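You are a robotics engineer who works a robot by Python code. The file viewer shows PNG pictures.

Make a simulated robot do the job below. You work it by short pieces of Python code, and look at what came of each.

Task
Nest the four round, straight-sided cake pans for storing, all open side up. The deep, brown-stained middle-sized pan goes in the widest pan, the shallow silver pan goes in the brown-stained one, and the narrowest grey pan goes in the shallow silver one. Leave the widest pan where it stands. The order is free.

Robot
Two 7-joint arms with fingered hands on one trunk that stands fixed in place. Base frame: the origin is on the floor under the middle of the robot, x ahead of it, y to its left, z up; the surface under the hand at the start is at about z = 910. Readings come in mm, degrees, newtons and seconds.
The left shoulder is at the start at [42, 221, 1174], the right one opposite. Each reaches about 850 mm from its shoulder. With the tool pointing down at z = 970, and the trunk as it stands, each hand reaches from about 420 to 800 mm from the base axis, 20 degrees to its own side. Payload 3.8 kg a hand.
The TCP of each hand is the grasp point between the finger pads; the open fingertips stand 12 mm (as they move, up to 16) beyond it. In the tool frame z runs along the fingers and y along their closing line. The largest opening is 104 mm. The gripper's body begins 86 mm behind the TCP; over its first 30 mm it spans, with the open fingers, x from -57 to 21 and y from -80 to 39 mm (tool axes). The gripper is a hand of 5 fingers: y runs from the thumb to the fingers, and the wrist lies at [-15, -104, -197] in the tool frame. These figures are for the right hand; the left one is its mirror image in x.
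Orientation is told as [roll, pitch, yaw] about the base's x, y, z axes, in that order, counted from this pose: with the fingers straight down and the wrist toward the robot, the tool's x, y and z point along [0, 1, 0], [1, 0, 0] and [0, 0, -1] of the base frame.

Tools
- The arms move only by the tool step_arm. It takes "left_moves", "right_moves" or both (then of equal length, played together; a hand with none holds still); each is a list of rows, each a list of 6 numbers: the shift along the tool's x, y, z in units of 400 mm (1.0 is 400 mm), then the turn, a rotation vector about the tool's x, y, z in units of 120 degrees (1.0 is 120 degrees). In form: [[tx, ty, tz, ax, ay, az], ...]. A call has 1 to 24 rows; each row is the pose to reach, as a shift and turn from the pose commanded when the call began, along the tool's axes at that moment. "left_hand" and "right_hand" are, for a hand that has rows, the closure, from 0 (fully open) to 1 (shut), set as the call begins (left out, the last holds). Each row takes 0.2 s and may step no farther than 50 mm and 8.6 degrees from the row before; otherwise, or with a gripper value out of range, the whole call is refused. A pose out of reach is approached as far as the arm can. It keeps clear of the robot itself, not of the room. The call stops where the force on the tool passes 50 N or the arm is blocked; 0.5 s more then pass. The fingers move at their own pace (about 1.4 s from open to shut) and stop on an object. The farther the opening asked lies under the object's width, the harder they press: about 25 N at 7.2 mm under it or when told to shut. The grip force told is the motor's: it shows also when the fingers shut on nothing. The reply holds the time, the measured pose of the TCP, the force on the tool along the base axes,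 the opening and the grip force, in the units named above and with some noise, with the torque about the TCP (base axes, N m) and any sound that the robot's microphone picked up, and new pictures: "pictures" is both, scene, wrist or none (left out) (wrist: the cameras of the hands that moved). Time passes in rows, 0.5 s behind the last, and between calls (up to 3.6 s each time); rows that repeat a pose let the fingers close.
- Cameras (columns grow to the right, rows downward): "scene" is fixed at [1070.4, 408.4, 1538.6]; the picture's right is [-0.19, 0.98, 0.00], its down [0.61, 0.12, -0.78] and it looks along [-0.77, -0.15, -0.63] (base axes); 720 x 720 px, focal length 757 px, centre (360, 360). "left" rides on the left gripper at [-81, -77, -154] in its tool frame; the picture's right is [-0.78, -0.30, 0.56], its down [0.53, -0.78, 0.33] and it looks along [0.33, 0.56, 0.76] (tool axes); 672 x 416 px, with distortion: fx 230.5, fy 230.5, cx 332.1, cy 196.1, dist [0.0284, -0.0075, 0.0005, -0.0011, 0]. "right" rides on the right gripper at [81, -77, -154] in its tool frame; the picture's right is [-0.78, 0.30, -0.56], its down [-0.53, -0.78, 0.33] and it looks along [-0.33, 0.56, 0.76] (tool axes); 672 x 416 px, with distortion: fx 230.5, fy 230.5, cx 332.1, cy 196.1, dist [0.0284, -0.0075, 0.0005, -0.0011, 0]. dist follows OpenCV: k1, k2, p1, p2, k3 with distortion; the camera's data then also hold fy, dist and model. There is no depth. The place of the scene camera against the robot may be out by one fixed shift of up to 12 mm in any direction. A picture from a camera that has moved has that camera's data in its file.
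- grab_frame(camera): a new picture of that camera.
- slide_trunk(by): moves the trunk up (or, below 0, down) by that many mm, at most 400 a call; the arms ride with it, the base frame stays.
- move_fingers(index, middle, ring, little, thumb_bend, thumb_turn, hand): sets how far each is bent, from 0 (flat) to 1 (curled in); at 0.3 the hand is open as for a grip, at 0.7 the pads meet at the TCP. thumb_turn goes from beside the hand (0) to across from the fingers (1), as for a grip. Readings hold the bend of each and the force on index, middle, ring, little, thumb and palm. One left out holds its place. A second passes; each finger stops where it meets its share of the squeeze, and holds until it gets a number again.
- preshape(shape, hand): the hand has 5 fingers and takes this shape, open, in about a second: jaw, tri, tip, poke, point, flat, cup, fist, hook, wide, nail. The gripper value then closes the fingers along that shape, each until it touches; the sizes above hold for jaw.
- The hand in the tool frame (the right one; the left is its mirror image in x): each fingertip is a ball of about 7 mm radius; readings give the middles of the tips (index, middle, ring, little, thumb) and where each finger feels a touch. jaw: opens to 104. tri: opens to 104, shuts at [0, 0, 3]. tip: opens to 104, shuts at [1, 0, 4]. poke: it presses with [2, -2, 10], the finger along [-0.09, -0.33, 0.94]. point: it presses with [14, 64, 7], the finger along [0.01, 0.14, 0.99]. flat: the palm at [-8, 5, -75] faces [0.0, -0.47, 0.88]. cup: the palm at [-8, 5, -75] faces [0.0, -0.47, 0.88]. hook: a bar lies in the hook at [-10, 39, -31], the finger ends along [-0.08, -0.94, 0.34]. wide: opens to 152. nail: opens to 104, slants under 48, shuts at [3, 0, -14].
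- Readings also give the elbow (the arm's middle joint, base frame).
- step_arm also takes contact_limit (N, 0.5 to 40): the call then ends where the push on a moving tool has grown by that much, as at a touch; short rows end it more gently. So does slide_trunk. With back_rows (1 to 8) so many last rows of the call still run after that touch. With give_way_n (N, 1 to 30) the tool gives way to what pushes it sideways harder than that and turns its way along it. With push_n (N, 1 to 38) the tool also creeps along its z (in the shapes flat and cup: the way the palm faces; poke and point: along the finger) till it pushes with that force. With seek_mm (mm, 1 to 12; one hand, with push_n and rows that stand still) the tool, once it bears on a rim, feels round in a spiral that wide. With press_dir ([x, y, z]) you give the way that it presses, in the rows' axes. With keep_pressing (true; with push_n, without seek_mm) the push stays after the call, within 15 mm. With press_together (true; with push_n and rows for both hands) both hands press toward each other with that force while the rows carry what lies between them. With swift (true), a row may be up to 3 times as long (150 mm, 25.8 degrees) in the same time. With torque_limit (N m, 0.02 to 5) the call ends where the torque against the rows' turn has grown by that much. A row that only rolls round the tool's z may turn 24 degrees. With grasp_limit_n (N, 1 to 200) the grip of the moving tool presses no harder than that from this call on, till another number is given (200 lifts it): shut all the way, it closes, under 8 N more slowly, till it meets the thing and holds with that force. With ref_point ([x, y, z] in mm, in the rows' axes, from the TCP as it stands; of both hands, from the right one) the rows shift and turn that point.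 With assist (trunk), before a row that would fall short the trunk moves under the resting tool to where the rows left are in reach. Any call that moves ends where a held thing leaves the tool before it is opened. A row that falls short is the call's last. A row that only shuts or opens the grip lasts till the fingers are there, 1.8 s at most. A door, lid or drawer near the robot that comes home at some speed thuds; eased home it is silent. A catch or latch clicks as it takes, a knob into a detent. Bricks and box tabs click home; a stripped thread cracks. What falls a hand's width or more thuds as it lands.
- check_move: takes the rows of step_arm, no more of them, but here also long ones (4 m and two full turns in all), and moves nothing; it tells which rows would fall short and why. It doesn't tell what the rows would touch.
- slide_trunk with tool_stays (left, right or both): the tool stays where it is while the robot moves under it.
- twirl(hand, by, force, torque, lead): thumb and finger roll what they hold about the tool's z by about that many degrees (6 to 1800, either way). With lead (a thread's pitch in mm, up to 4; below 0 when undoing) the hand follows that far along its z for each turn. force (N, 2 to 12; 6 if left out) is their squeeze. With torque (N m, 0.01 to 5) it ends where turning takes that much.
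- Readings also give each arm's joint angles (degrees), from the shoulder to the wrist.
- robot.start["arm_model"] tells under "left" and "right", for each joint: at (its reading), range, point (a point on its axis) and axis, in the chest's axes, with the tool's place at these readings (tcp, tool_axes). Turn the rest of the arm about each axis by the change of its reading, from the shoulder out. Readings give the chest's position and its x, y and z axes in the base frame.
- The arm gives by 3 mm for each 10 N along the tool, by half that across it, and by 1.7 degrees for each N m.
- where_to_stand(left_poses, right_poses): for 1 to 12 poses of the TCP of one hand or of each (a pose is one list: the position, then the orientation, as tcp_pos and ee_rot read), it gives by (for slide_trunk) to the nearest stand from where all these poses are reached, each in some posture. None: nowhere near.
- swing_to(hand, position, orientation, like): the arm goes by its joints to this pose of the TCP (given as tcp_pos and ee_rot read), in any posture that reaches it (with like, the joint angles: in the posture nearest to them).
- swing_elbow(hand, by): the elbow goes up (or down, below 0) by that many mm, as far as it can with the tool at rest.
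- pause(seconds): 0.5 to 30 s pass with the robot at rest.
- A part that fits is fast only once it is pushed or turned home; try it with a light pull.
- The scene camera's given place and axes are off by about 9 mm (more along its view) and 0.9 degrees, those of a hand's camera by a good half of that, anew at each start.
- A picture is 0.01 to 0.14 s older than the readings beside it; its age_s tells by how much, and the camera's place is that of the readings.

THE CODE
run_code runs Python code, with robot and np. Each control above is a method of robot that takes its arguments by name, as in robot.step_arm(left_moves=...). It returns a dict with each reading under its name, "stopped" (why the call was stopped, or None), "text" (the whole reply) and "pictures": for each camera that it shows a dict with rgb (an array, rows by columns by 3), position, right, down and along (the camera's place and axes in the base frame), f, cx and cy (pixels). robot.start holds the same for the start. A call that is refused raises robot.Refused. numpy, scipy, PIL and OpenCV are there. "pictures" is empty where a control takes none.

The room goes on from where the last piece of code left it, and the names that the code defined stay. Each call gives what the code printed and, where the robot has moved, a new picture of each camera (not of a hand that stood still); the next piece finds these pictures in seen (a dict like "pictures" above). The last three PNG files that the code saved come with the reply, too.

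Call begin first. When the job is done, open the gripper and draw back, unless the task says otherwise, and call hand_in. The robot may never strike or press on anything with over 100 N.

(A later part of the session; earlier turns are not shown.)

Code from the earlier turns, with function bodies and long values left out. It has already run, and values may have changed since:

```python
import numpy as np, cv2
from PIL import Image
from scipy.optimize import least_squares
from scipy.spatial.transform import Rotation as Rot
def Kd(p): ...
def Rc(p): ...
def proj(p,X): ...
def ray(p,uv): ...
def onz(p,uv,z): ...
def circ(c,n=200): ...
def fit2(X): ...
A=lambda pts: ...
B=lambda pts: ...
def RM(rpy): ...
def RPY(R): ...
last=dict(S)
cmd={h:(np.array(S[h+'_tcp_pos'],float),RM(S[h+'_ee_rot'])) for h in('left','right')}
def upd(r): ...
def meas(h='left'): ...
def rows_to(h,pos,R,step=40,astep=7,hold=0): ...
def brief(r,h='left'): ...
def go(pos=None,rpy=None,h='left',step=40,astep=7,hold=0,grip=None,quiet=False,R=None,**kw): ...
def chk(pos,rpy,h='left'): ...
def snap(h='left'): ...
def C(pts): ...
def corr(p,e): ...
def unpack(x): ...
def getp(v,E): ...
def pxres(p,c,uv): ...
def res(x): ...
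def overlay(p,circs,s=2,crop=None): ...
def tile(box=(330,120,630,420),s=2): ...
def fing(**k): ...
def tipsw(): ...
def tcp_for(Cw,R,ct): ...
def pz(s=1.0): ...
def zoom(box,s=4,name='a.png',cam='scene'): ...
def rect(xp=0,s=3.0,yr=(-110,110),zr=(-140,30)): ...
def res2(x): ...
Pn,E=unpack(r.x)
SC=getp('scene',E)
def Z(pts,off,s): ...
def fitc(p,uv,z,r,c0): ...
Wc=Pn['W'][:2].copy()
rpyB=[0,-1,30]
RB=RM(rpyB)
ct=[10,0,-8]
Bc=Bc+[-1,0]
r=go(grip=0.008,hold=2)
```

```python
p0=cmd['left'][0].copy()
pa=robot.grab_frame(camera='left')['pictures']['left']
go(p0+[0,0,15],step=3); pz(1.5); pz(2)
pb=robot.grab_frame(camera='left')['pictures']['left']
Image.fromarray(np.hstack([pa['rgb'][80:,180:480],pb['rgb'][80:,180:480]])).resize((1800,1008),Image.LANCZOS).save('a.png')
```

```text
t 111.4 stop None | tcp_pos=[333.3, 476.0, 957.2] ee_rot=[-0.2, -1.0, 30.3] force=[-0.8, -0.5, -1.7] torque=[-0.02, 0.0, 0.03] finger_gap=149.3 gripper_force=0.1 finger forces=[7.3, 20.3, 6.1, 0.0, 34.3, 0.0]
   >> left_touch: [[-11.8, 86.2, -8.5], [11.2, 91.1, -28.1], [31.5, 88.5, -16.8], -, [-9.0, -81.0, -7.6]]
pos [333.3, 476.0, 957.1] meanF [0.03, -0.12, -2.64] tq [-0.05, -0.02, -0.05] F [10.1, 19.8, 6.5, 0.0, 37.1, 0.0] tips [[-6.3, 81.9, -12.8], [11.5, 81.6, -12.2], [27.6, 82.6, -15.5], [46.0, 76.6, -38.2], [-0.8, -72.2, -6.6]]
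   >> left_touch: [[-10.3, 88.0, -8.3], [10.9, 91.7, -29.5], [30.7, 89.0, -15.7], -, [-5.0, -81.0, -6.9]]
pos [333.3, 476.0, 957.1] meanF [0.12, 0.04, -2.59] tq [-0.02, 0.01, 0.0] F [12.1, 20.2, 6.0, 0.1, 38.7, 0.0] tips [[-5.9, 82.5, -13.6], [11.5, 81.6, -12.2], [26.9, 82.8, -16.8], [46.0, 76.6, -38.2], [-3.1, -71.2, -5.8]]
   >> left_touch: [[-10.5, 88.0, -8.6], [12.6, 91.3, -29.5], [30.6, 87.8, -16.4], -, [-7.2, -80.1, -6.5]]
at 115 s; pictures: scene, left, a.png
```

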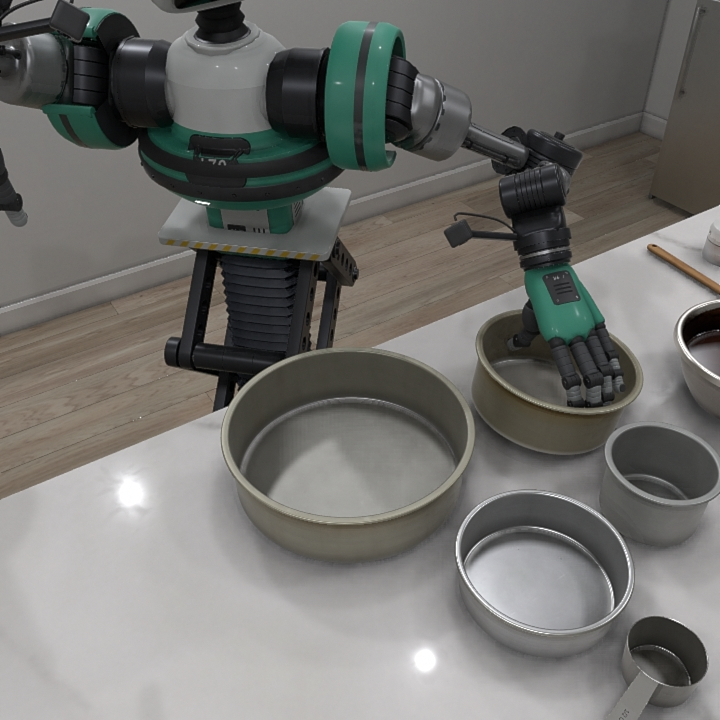

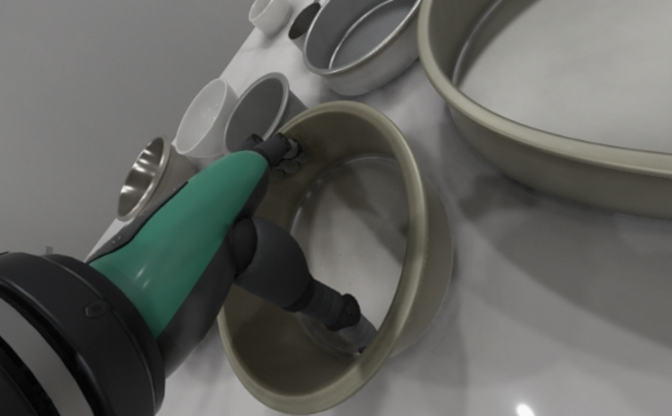

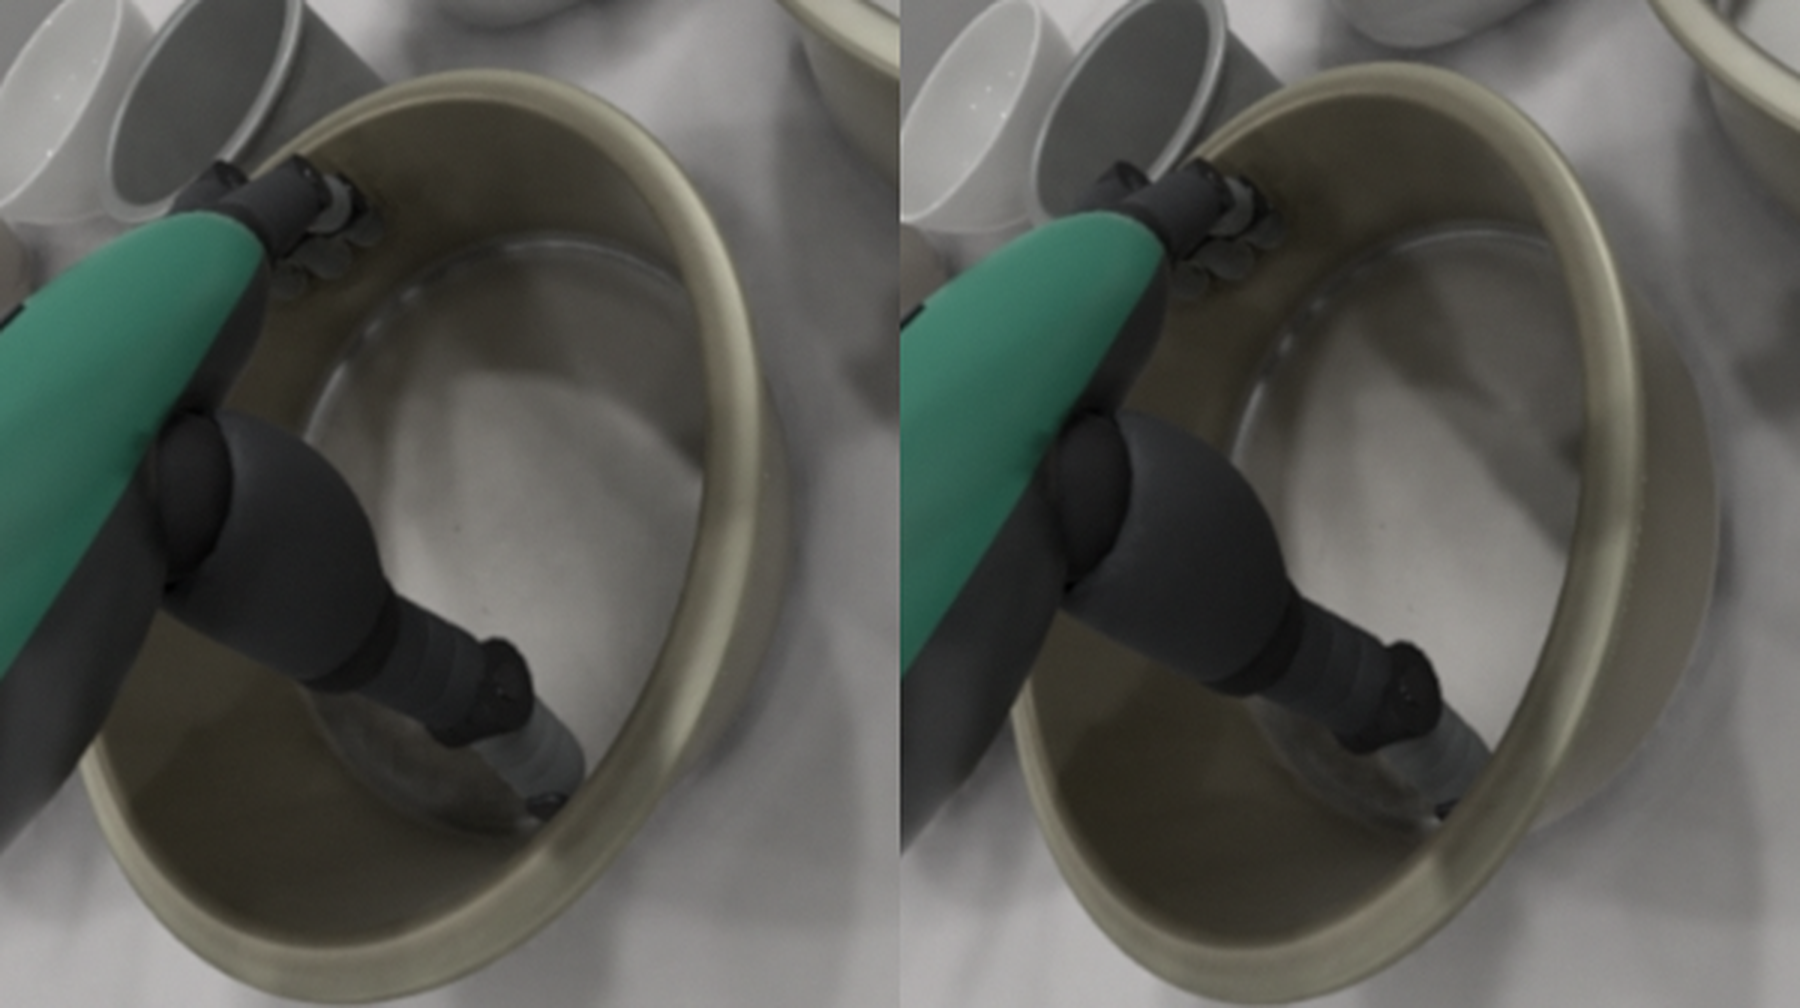

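```python
go(p0+[0,0,35],step=5); pz(2)
pb=snap('left'); ps=snap('scene')
Image.fromarray(pb['rgb'][80:,180:480]).resize((900,1008),Image.LANCZOS).save('a.png')
Image.fromarray(ps['rgb'][250:480,440:680]).resize((960,920),Image.LANCZOS).save('b.png')
```

```text
t 116.2 stop None | tcp_pos=[332.3, 475.9, 976.9] ee_rot=[-0.2, -0.9, 30.3] force=[0.5, -0.2, -2.2] torque=[0.0, -0.01, -0.01] finger_gap=149.6 gripper_force=0.1 finger forces=[10.6, 20.4, 6.1, 0.0, 37.1, 0.1]
   >> left_touch: [[-8.5, 87.9, -10.0], [11.4, 91.9, -29.1], [29.9, 89.2, -16.6], -, [-5.4, -80.1, -6.3]]
pos [331.2, 476.8, 977.0] meanF [0.04, -0.02, -2.38] tq [-0.04, 0.01, -0.06] F [9.5, 21.1, 5.1, 0.0, 35.0, 0.0] tips [[-5.7, 81.5, -14.6], [12.0, 82.8, -12.3], [27.4, 83.1, -16.3], [46.0, 76.6, -38.2], [-2.3, -70.4, -7.4]]
   >> left_touch: [[-9.4, 88.1, -9.0], [12.0, 91.7, -28.8], [30.3, 88.7, -13.2], -, [-6.0, -80.7, -7.1]]
at 119 s; pictures: scene, left, a.png, b.png
```

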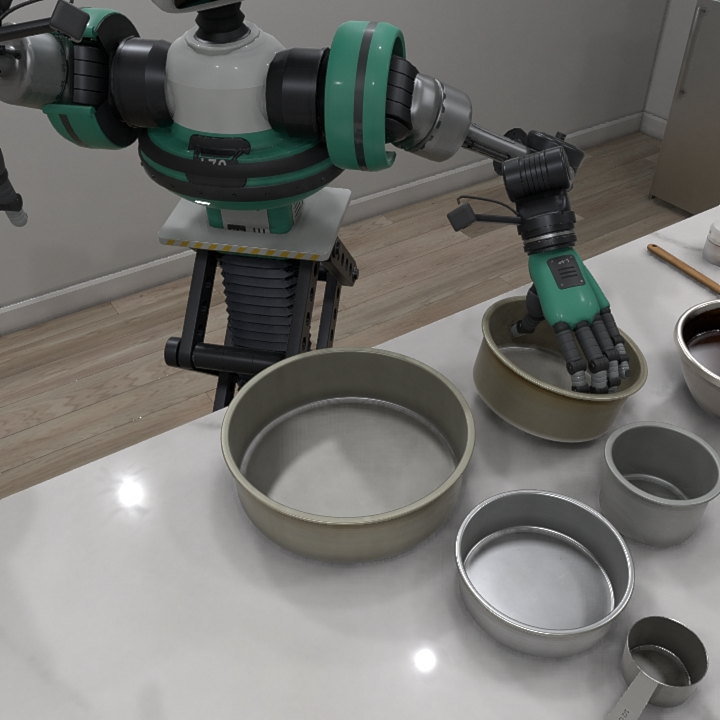

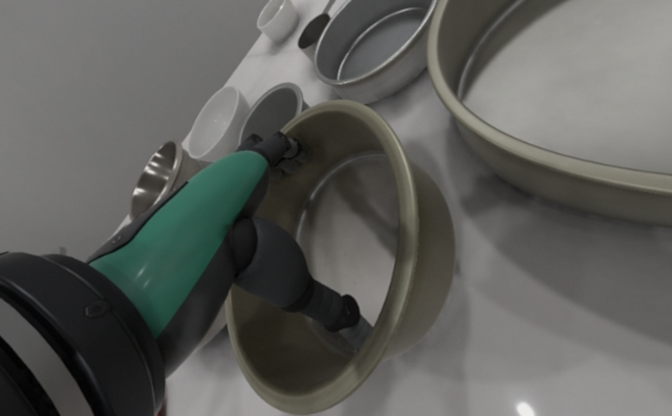

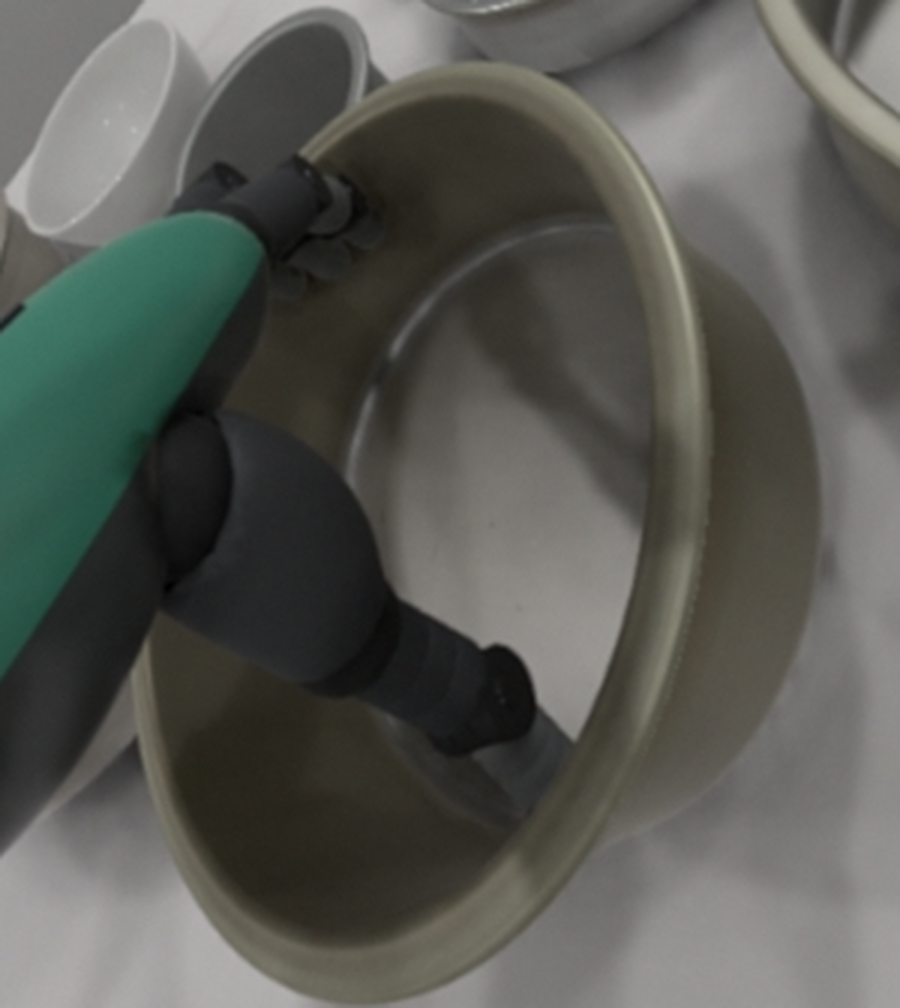

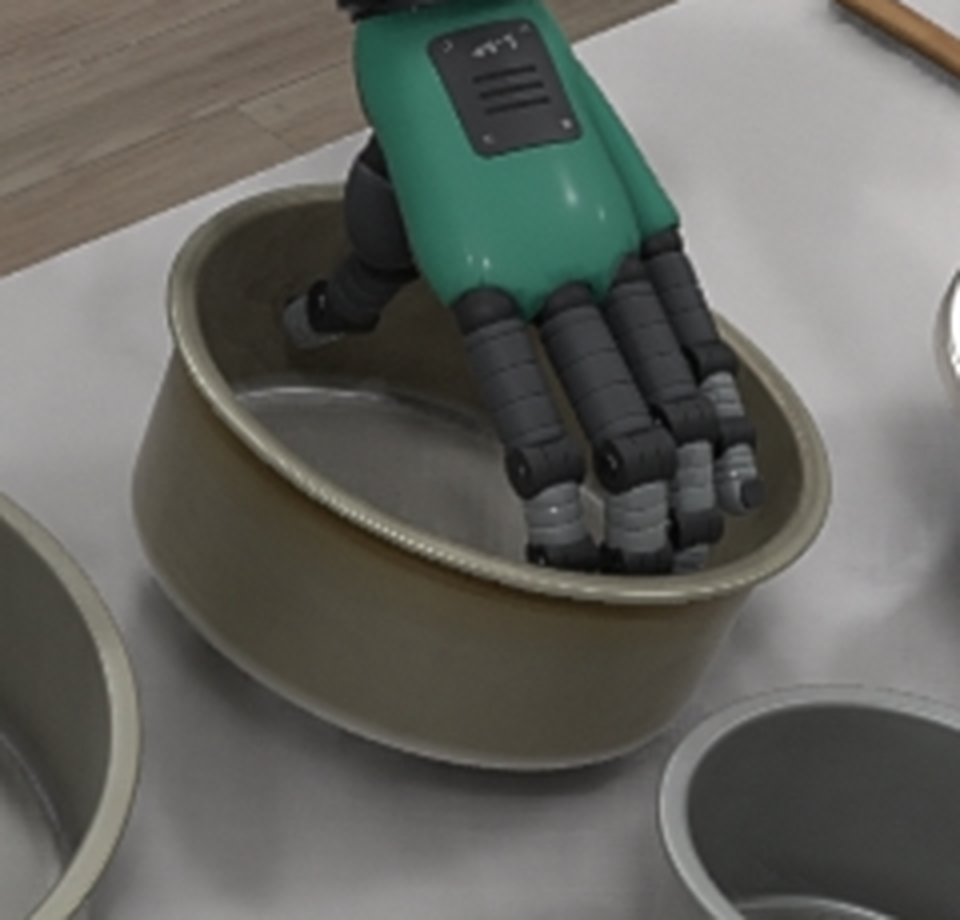

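```python
def circ3(c,n,r,N=720):
    n=np.array(n,float); n/=np.linalg.norm(n); a=np.cross(n,[0,1,0]); a/=np.linalg.norm(a); b=np.cross(n,a); t=np.linspace(0,2*np.pi,N)
    return np.array(c)+r*(np.cos(t)[:,None]*a+np.sin(t)[:,None]*b)
def fit5(ob,r,c0):
    def f(x):
        X=circ3(x[:3],[x[3],x[4],1],r); out=[]
        for p,uv in ob:
            q=proj(p,X); D=np.linalg.norm(q[None]-uv[:,None],axis=2); i=np.clip(D.argmin(1),1,len(q)-2)
            t=q[i+1]-q[i-1]; t/=np.linalg.norm(t,axis=1)[:,None]; e=uv-q[i]; out.append(e[:,0]*t[:,1]-e[:,1]*t[:,0])
        return np.concatenate(out)
    s=least_squares(f,np.r_[c0,0,0],x_scale=[1,1,1,.01,.01],diff_step=None); n=np.array([s.x[3],s.x[4],1]); n/=np.linalg.norm(n)
    return s.x[:3],n,np.std(s.fun)
c,n,e=fit5([(SC,Z([(167,290),(310,183),(830,490),(660,605),(400,555),(230,432),(780,372)],[440,250],4)),
 (corr(pb,E['left']),Z([(490,61),(712,430),(365,1003),(134,690),(330,122),(640,155),(610,815),(200,900)],[180,80],3))],97.6,[335,490,1015])
pos,R=meas(); print(c,n,np.degrees(np.arccos(n[2])),e,'tool',R.T@(c-pos),R.T@n)
pz(5)
pc=snap('left')
Image.fromarray(np.hstack([pb['rgb'][80:,180:480],pc['rgb'][80:,180:480]])).resize((1800,1008),Image.LANCZOS).save('a.png')
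```

```text
[ 330.55  491.84 1015.59] [-0.04  0.18  0.98] 10.626704896186133 1.0570843112072164 tool [ 13.18   7.7  -38.5 ] [ 0.17  0.07 -0.98]
pos [331.2, 476.9, 977.0] meanF [-0.13, -0.04, -2.61] tq [0.0, 0.03, 0.03] F [13.4, 17.6, 1.8, 0.0, 33.0, 0.0] tips [[-5.6, 81.9, -14.2], [11.6, 82.7, -11.9], [28.1, 82.7, -16.4], [46.0, 76.6, -38.2], [-1.5, -72.1, -7.3]]
   >> left_touch: [[-8.7, 88.2, -9.0], [10.5, 91.1, -29.1], [31.6, 88.8, -10.9], -, [-5.7, -81.1, -6.4]]
at 125 s; pictures: scene, a.png
```

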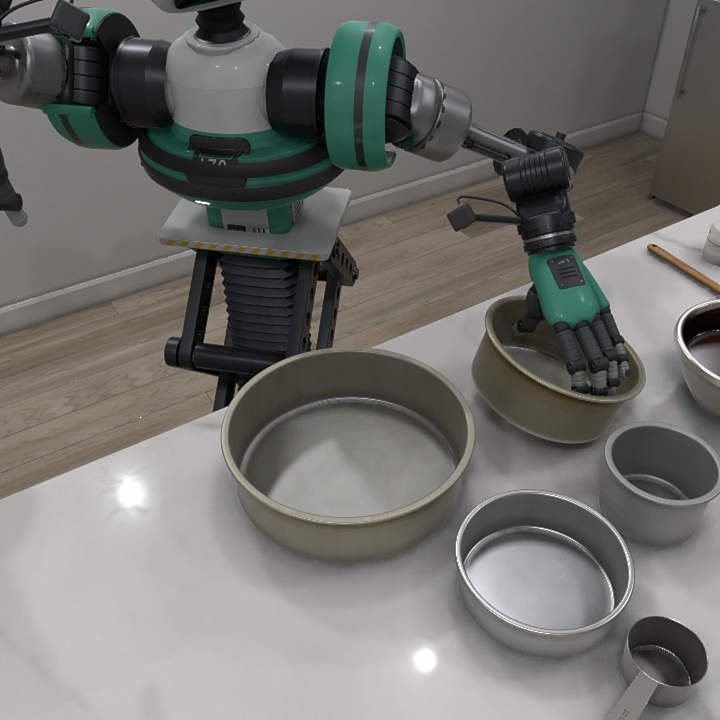

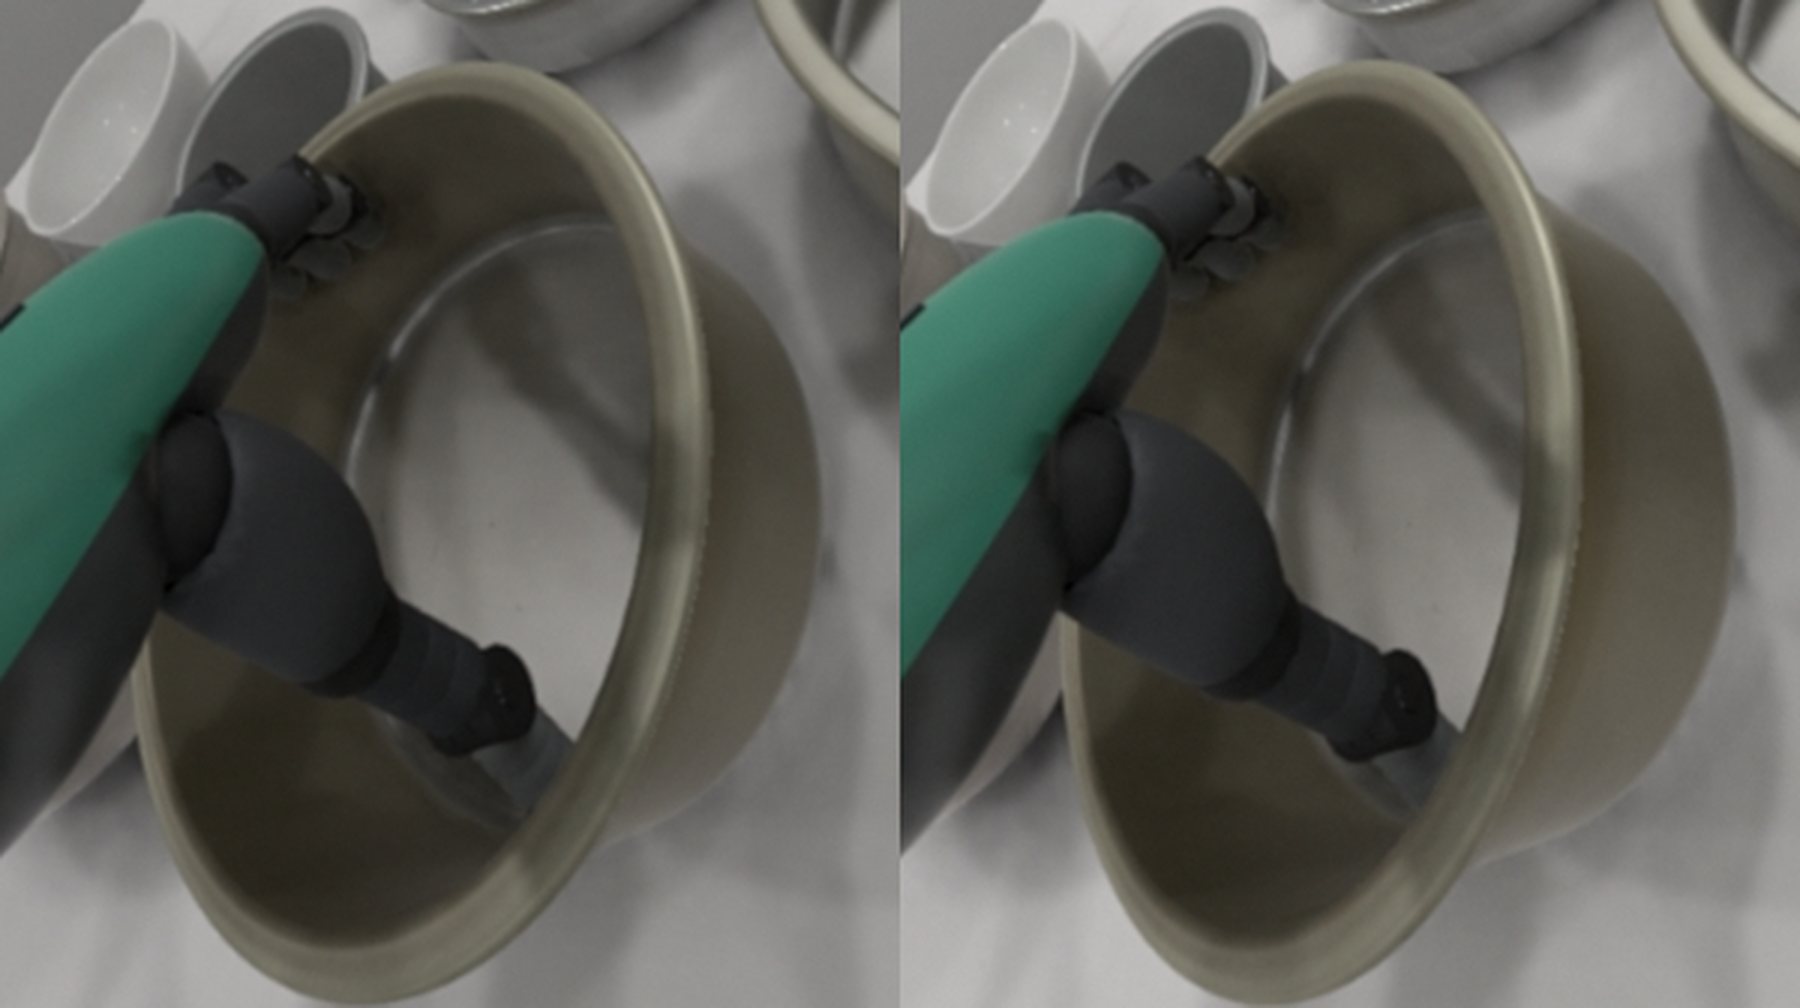

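```python
def level(R,nt):
    n=R@(np.array(nt)/np.linalg.norm(nt)); ax=np.cross(n,[0,0,1]); a=np.arcsin(np.linalg.norm(ax))
    return Rot.from_rotvec(ax/np.linalg.norm(ax)*a).as_matrix()@R
RL=level(cmd['left'][1],[0.27,0.08,-0.96]); ctr=[16,7,-38]
print(RPY(RL))
r=go(tcp_for([332,485,1098],RL,ctr),R=RL,step=15,astep=3)
if not r['stopped']:
    r=go(tcp_for([*Wc,1098],RL,ctr),R=RL,step=25); print(r['left_elbow'],r['left_joint angles'])
ok=(not r['stopped']) and np.linalg.norm(meas()[0]-tcp_for([*Wc,1098],RL,ctr))<8 and r['left_finger forces'][4]>10
if ok:
    r=go(tcp_for([*Wc,1015],RL,ctr),R=RL,step=15)
    if not r['stopped']: r=go(tcp_for([*Wc,984],RL,ctr),R=RL,step=3,contact_limit=5)
    pz(0.5)
```

```text
[15.71 -4.59 29.23]
t 126.6 stop None | tcp_pos=[330.2, 478.3, 1055.7] ee_rot=[15.8, -4.6, 29.5] force=[-0.7, 0.8, -0.2] torque=[-0.02, 0.03, 0.03] finger_gap=152.0 gripper_force=0.2 finger forces=[0.0, 0.0, 0.0, 0.1, 0.1, 0.0]
t 129.5 stop None | tcp_pos=[477.8, 262.2, 1056.8] ee_rot=[15.9, -4.6, 29.5] force=[0.6, 0.8, -0.2] torque=[-0.03, -0.02, -0.02] finger_gap=152.0 gripper_force=0.1 finger forces=[0.0, 0.1, 0.0, 0.1, 0.1, 0.0]
[207.3, 438.8, 1291.8] [-45.5, 128.0, 58.7, 120.2, 68.3, -94.5, 87.0]
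at 130 s; pictures: scene, left
```

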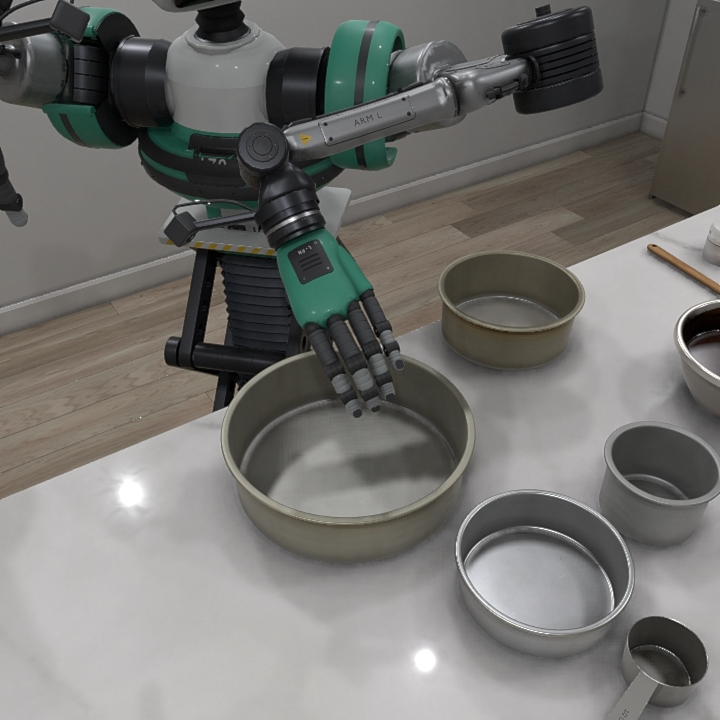

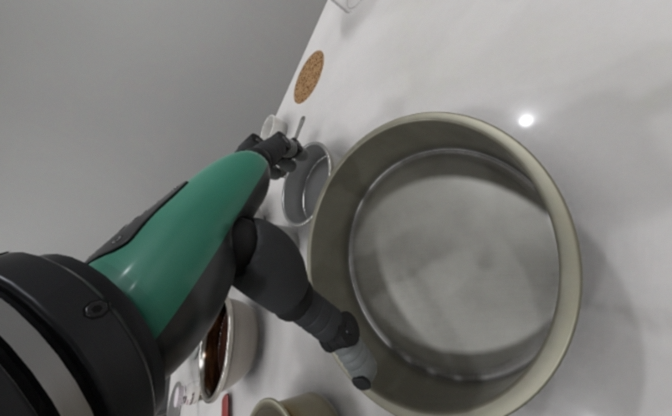

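```python
print(last['text'])
ps=robot.grab_frame(camera='scene')['pictures']['scene']
overlay(corr(ps,E['scene']),[Pn['W'],Pn['S'],Pn['G']],3,(200,200,720,720)).save('a.png')
Image.fromarray(ps['rgb'][220:400,400:640]).resize((1440,1080),Image.LANCZOS).save('b.png')
```

```text
time_s: 129.5
left_tcp_pos: [477.8, 262.2, 1056.8]
left_ee_rot: [15.9, -4.6, 29.5]
left_force: [0.6, 0.8, -0.2]
left_torque: [-0.03, -0.02, -0.02]
left_finger_gap: 152.0
left_gripper_force: 0.1
left_shape: wide
left_bend: [0.14, 0.16, 0.13, 0.0, 0.0, 1.0]
left_finger forces: [0.0, 0.1, 0.0, 0.1, 0.1, 0.0]
left_fingertips: [[-5.8, 82.7, -13.7], [10.9, 83.7, -13.0], [26.9, 83.1, -16.9], [46.0, 76.6, -38.2], [0.1, -82.9, -14.4]]
left_joint angles: [-45.5, 128.0, 58.7, 120.2, 68.3, -94.5, 87.0]
left_elbow: [207.3, 438.8, 1291.8]
right_tcp_pos: [558.5, -40.3, 1210.5]
right_ee_rot: [0.1, 0.1, 0.0]
right_force: [0.2, 0.0, 0.2]
right_torque: [-0.03, -0.03, 0.02]
right_finger_gap: 103.8
right_gripper_force: 0.0
right_shape: jaw
right_bend: [0.3, 0.3, 0.3, 0.3, 0.3, 0.97]
right_finger forces: [0.1, 0.1, 0.1, 0.1, 0.0, 0.0]
right_fingertips: [[6.3, 58.2, 2.8], [-11.4, 58.4, 3.9], [-28.2, 59.4, -0.3], [-42.9, 56.8, -19.2], [-0.6, -59.1, 1.4]]
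right_joint angles: [123.8, 25.6, -88.3, 84.3, -98.0, 86.8, -121.3]
right_elbow: [284.6, -322.1, 1309.8]
left joints allow a turn about the tool's z of: [180.0, -50.0]
trunk travel left (down, up): [-255.0, 201.0]
chest position: [0.6, 0.5, 1184.0]
chest axes: [[0.9943, 0.0, -0.1068], [0.0, 1.0, -0.0004], [0.1068, 0.0004, 0.9943]]
at 130 s; pictures: a.png, b.png
```

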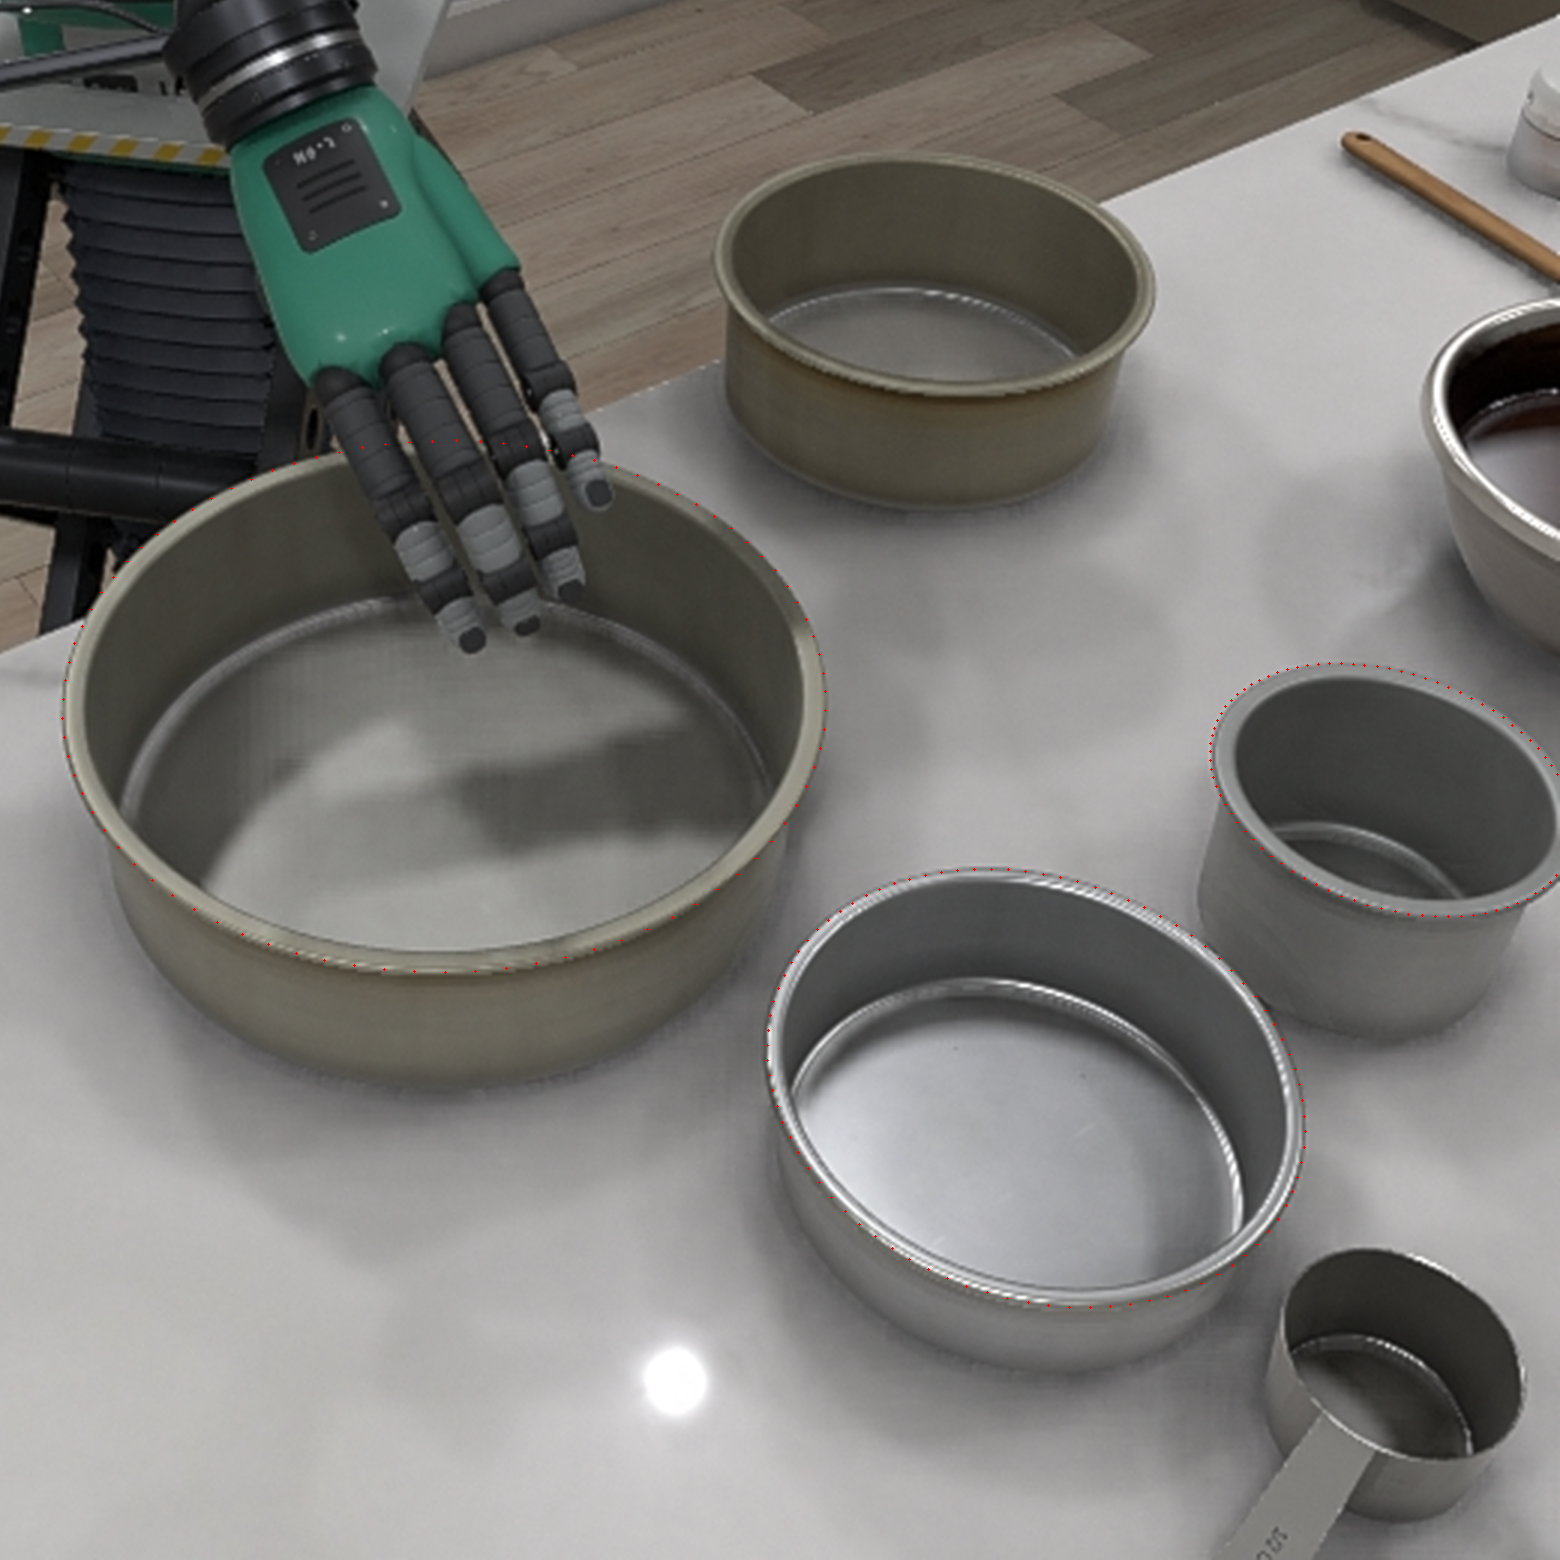

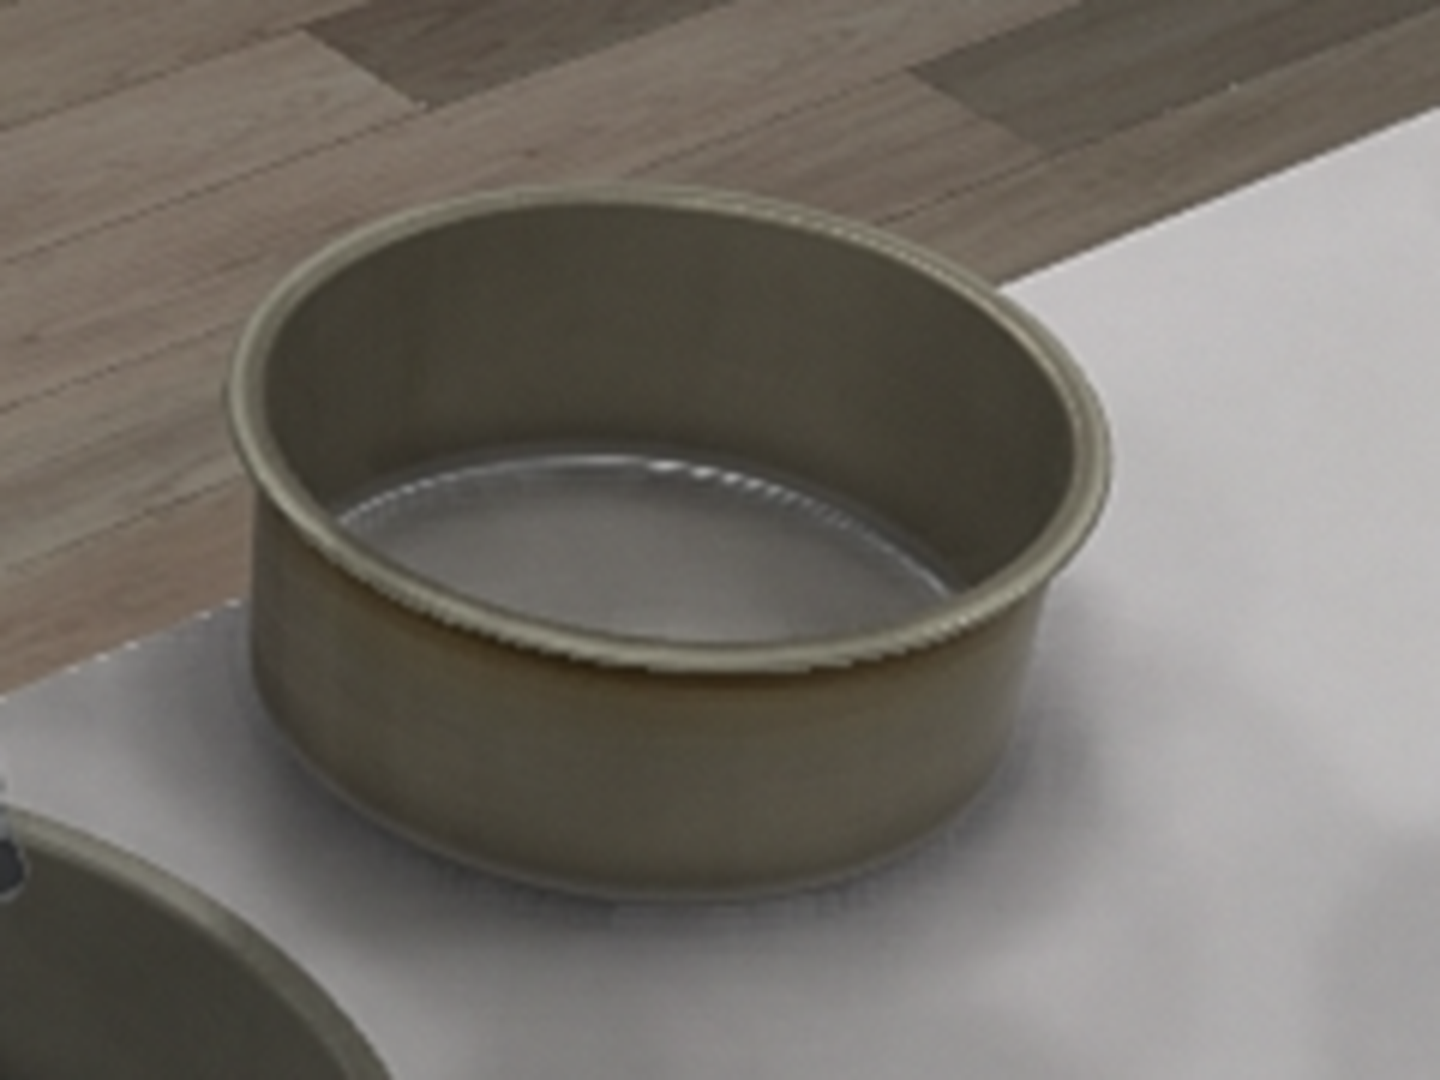

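```python
uv=Z([(222,400),(610,181),(1113,460),(730,675),(330,240),(960,258),(1030,597),(350,583)],[400,220],6)
Bc,e=fitc(SC,uv,Pn['B'][2],Pn['B'][3],[190,440]); print(Bc,e, fit5([(SC,uv)],97.6,[*Bc,985]))
ed=onz(SC,[(0,497),(720,208)],910)[:,:2]; t=ed[1]-ed[0]; t/=np.linalg.norm(t); nrm=np.array([t[1],-t[0]]); print('edge dist',(Bc-ed[0])@nrm,nrm)
def u(a): return np.array([np.cos(np.radians(a)),np.sin(np.radians(a))])
for yaw in(-70,-45,-20,0):
    pb_=np.r_[Bc-88*u(yaw),958]; pw=np.r_[Wc-78*u(yaw),958]
    print('yaw',yaw,pb_,pw); chk(pb_,[0,-12,yaw])
    print(robot.where_to_stand(left_poses=[[*map(float,q),0,-12,yaw] for q in (pb_,pb_+[0,0,110],pw,pw+[0,0,110])])['text'])
```

```text
[178.23 427.36] 0.6616290134849326 (array([190.  , 426.84, 993.04]), array([ 0.02, -0.02,  1.  ]), np.float64(0.30410661826608637))
edge dist 72.49452467265712 [0.71 0.7 ]
yaw -70 [148.13 510.05 958.  ] [453.46 341.62 958.  ]
left hand would fall short: row 3, 4, 5 (row 3: joint 4 at its end (1 is at the shoulder); short by 25.0 mm and 6.0 degrees; another posture of the arm reaches the last pose; with assist the robot looks for a place from which the rows are in reach)
left fingertips at the last pose, as now bent (base frame): [[170.0, 434.0, 990.0], [186.0, 440.0, 989.0], [200.0, 446.0, 993.0], [215.0, 462.0, 1012.0], [119.0, 589.0, 956.0]]
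by: 0.0
yaw -45 [116.   489.59 958.  ] [424.98 323.48 958.  ]
left hand would fall short: row 2, 3, 4, 5, 6, 7, 8 (row 2: joint 4 at its end (1 is at the shoulder); short by 8.0 mm and 1.0 degrees; another posture of the arm reaches the last pose; with assist the robot looks for a place from which the rows are in reach)
left fingertips at the last pose, as now bent (base frame): [[167.0, 429.0, 990.0], [180.0, 441.0, 989.0], [190.0, 453.0, 993.0], [197.0, 474.0, 1012.0], [57.0, 548.0, 956.0]]
by: 0.0
yaw -20 [ 95.53 457.46 958.  ] [406.84 295.   958.  ]
left hand would fall short: row 2, 3, 4, 5, 6, 7, 8 (row 2: joint 4 at its end (1 is at the shoulder); short by 12.0 mm and 1.0 degrees; another posture of the arm reaches the last pose; with assist the robot looks for a place from which the rows are in reach)
left fingertips at the last pose, as now bent (base frame): [[167.0, 425.0, 990.0], [173.0, 440.0, 989.0], [178.0, 456.0, 993.0], [175.0, 477.0, 1012.0], [17.0, 486.0, 956.0]]
by: 0.0
yaw 0 [ 90.23 427.36 958.  ] [402.14 268.33 958.  ]
left hand would fall short: row 2, 3, 4, 5, 6, 7, 8 (row 2: joint 4 at its end (1 is at the shoulder); short by 11.0 mm and 1.0 degrees; the last pose is in reach with the trunk moved by 50.0 mm; with assist the robot looks for a place from which the rows are in reach)
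left fingertips at the last pose, as now bent (base frame): [[169.0, 421.0, 990.0], [169.0, 438.0, 989.0], [168.0, 454.0, 993.0], [158.0, 473.0, 1012.0], [6.0, 427.0, 956.0]]
by: 200.0
at 130 s; pictures: scene
```

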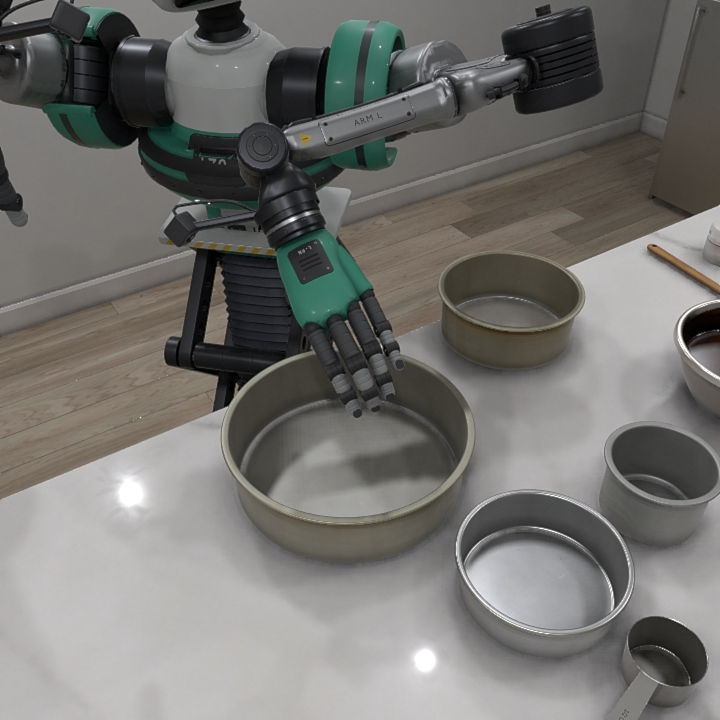

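```python
_brief=brief
def brief(r,h='left'):
    print('t',r.get('time_s'),'stop',r.get('stopped'),'|',*[f"{k}={r.get(h+'_'+k)}" for k in('tcp_pos','ee_rot','force','torque','finger_gap','gripper_force','finger forces','elbow','joint angles')])
    for l in r['text'].split('\n'):
        if not l.startswith(('time_s','right','left_','left joints','trunk travel','chest')) or 'touch' in l: print('   >>',l)
go([480,330,1120],[0,-5,15])
upd(robot.preshape(shape='jaw',hand='left'))
r=upd(robot.slide_trunk(by=90,tool_stays='left')); brief(r); cmd['left']=meas('left'); cmd['right']=meas('right')
go([400,480,1120],[0,-10,-15],grip=0.5,grasp_limit_n=200)
yawB=-60
chk(np.r_[Bc-88*u(yawB),1080],[0,-12,yawB])
```

```text
t 130.8 stop None | tcp_pos=[479.1, 330.4, 1120.0] ee_rot=[-0.1, -5.3, 15.0] force=[-0.3, 0.0, 0.5] torque=[-0.01, 0.0, -0.01] finger_gap=152.0 gripper_force=0.1 finger forces=[0.1, 0.0, 0.1, 0.1, 0.0, 0.1] elbow=[100.8, 506.4, 1226.8] joint angles=[-34.7, 100.0, 61.3, 122.0, 72.3, -78.5, 56.6]
t 133.8 stop None | tcp_pos=[481.0, 329.8, 1119.8] ee_rot=[-0.1, -5.2, 15.2] force=[-0.1, -0.1, 0.6] torque=[0.03, -0.03, 0.03] finger_gap=99.1 gripper_force=0.1 finger forces=[0.0, 0.0, 0.1, 0.0, 0.0, 0.0] elbow=[89.9, 505.5, 1310.7] joint angles=[-47.0, 100.7, 52.7, 122.4, 60.5, -67.0, 64.0]
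t 135.3 stop None | tcp_pos=[398.5, 482.0, 1121.7] ee_rot=[-0.2, -10.0, -15.2] force=[-0.5, -0.1, -0.4] torque=[-0.01, 0.0, 0.0] finger_gap=50.1 gripper_force=0.0 finger forces=[0.0, 0.0, 0.1, 0.1, 0.1, 0.1] elbow=[-38.7, 495.0, 1187.7] joint angles=[-40.1, 64.9, 60.7, 111.1, 90.8, -65.6, -16.8]
every row is in reach
left fingertips at the last pose, as now bent (base frame): [[144.0, 473.0, 1085.0], [159.0, 481.0, 1085.0], [173.0, 489.0, 1089.0], [187.0, 497.0, 1101.0], [118.0, 531.0, 1073.0]]
at 135 s; pictures: scene, right, left
```

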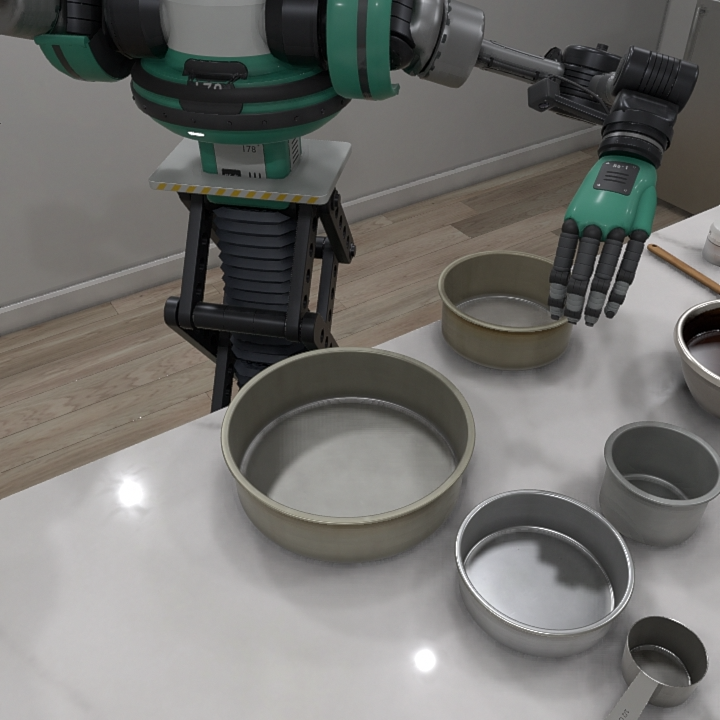

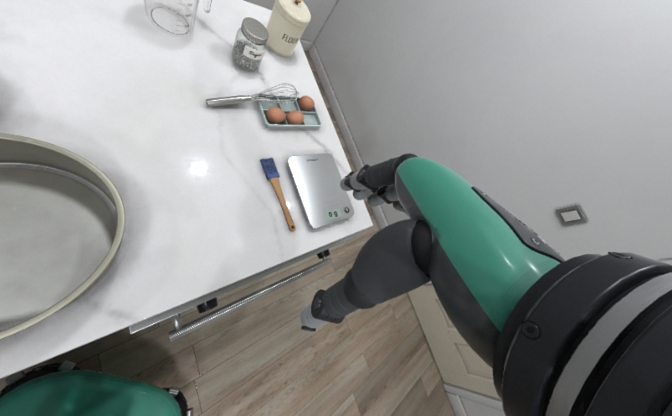

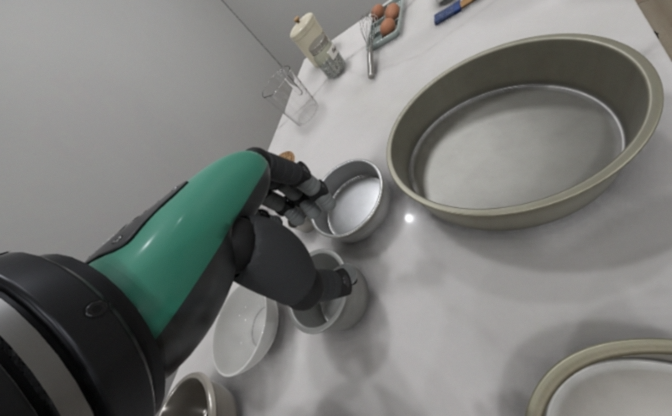

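```python
rB=[0,-12,yawB]
go(np.r_[Bc-88*u(yawB),1090],rB,step=30,astep=5)
go(np.r_[Bc-88*u(yawB),1040],rB,step=20)
p=corr(snap('left'),E['left']); ps=snap('scene')
overlay(p,[np.r_[Bc,Pn['B'][2:]],Pn['W'],Pn['S'],Pn['G']],3,(230,60,600,416)).save('a.png')
```

```text
t 137.8 stop None | tcp_pos=[132.2, 504.4, 1090.9] ee_rot=[0.0, -12.2, -59.9] force=[-0.5, 0.0, -0.7] torque=[0.01, -0.01, 0.0] finger_gap=52.4 gripper_force=0.0 finger forces=[0.0, 0.1, 0.0, 0.1, 0.0, 0.0] elbow=[-145.0, 422.7, 1141.1] joint angles=[-49.9, 38.0, 82.7, 106.4, 118.5, -111.9, -76.8]
t 138.7 stop None | tcp_pos=[134.0, 505.6, 1041.5] ee_rot=[-0.3, -12.1, -60.0] force=[-0.4, -0.5, 0.0] torque=[-0.01, 0.0, 0.02] finger_gap=52.4 gripper_force=0.2 finger forces=[0.0, 0.0, 0.0, 0.0, 0.0, 0.0] elbow=[-146.1, 411.7, 1128.5] joint angles=[-48.5, 34.7, 76.4, 105.3, 113.1, -109.4, -82.9]
at 140 s; pictures: scene, left, a.png
```

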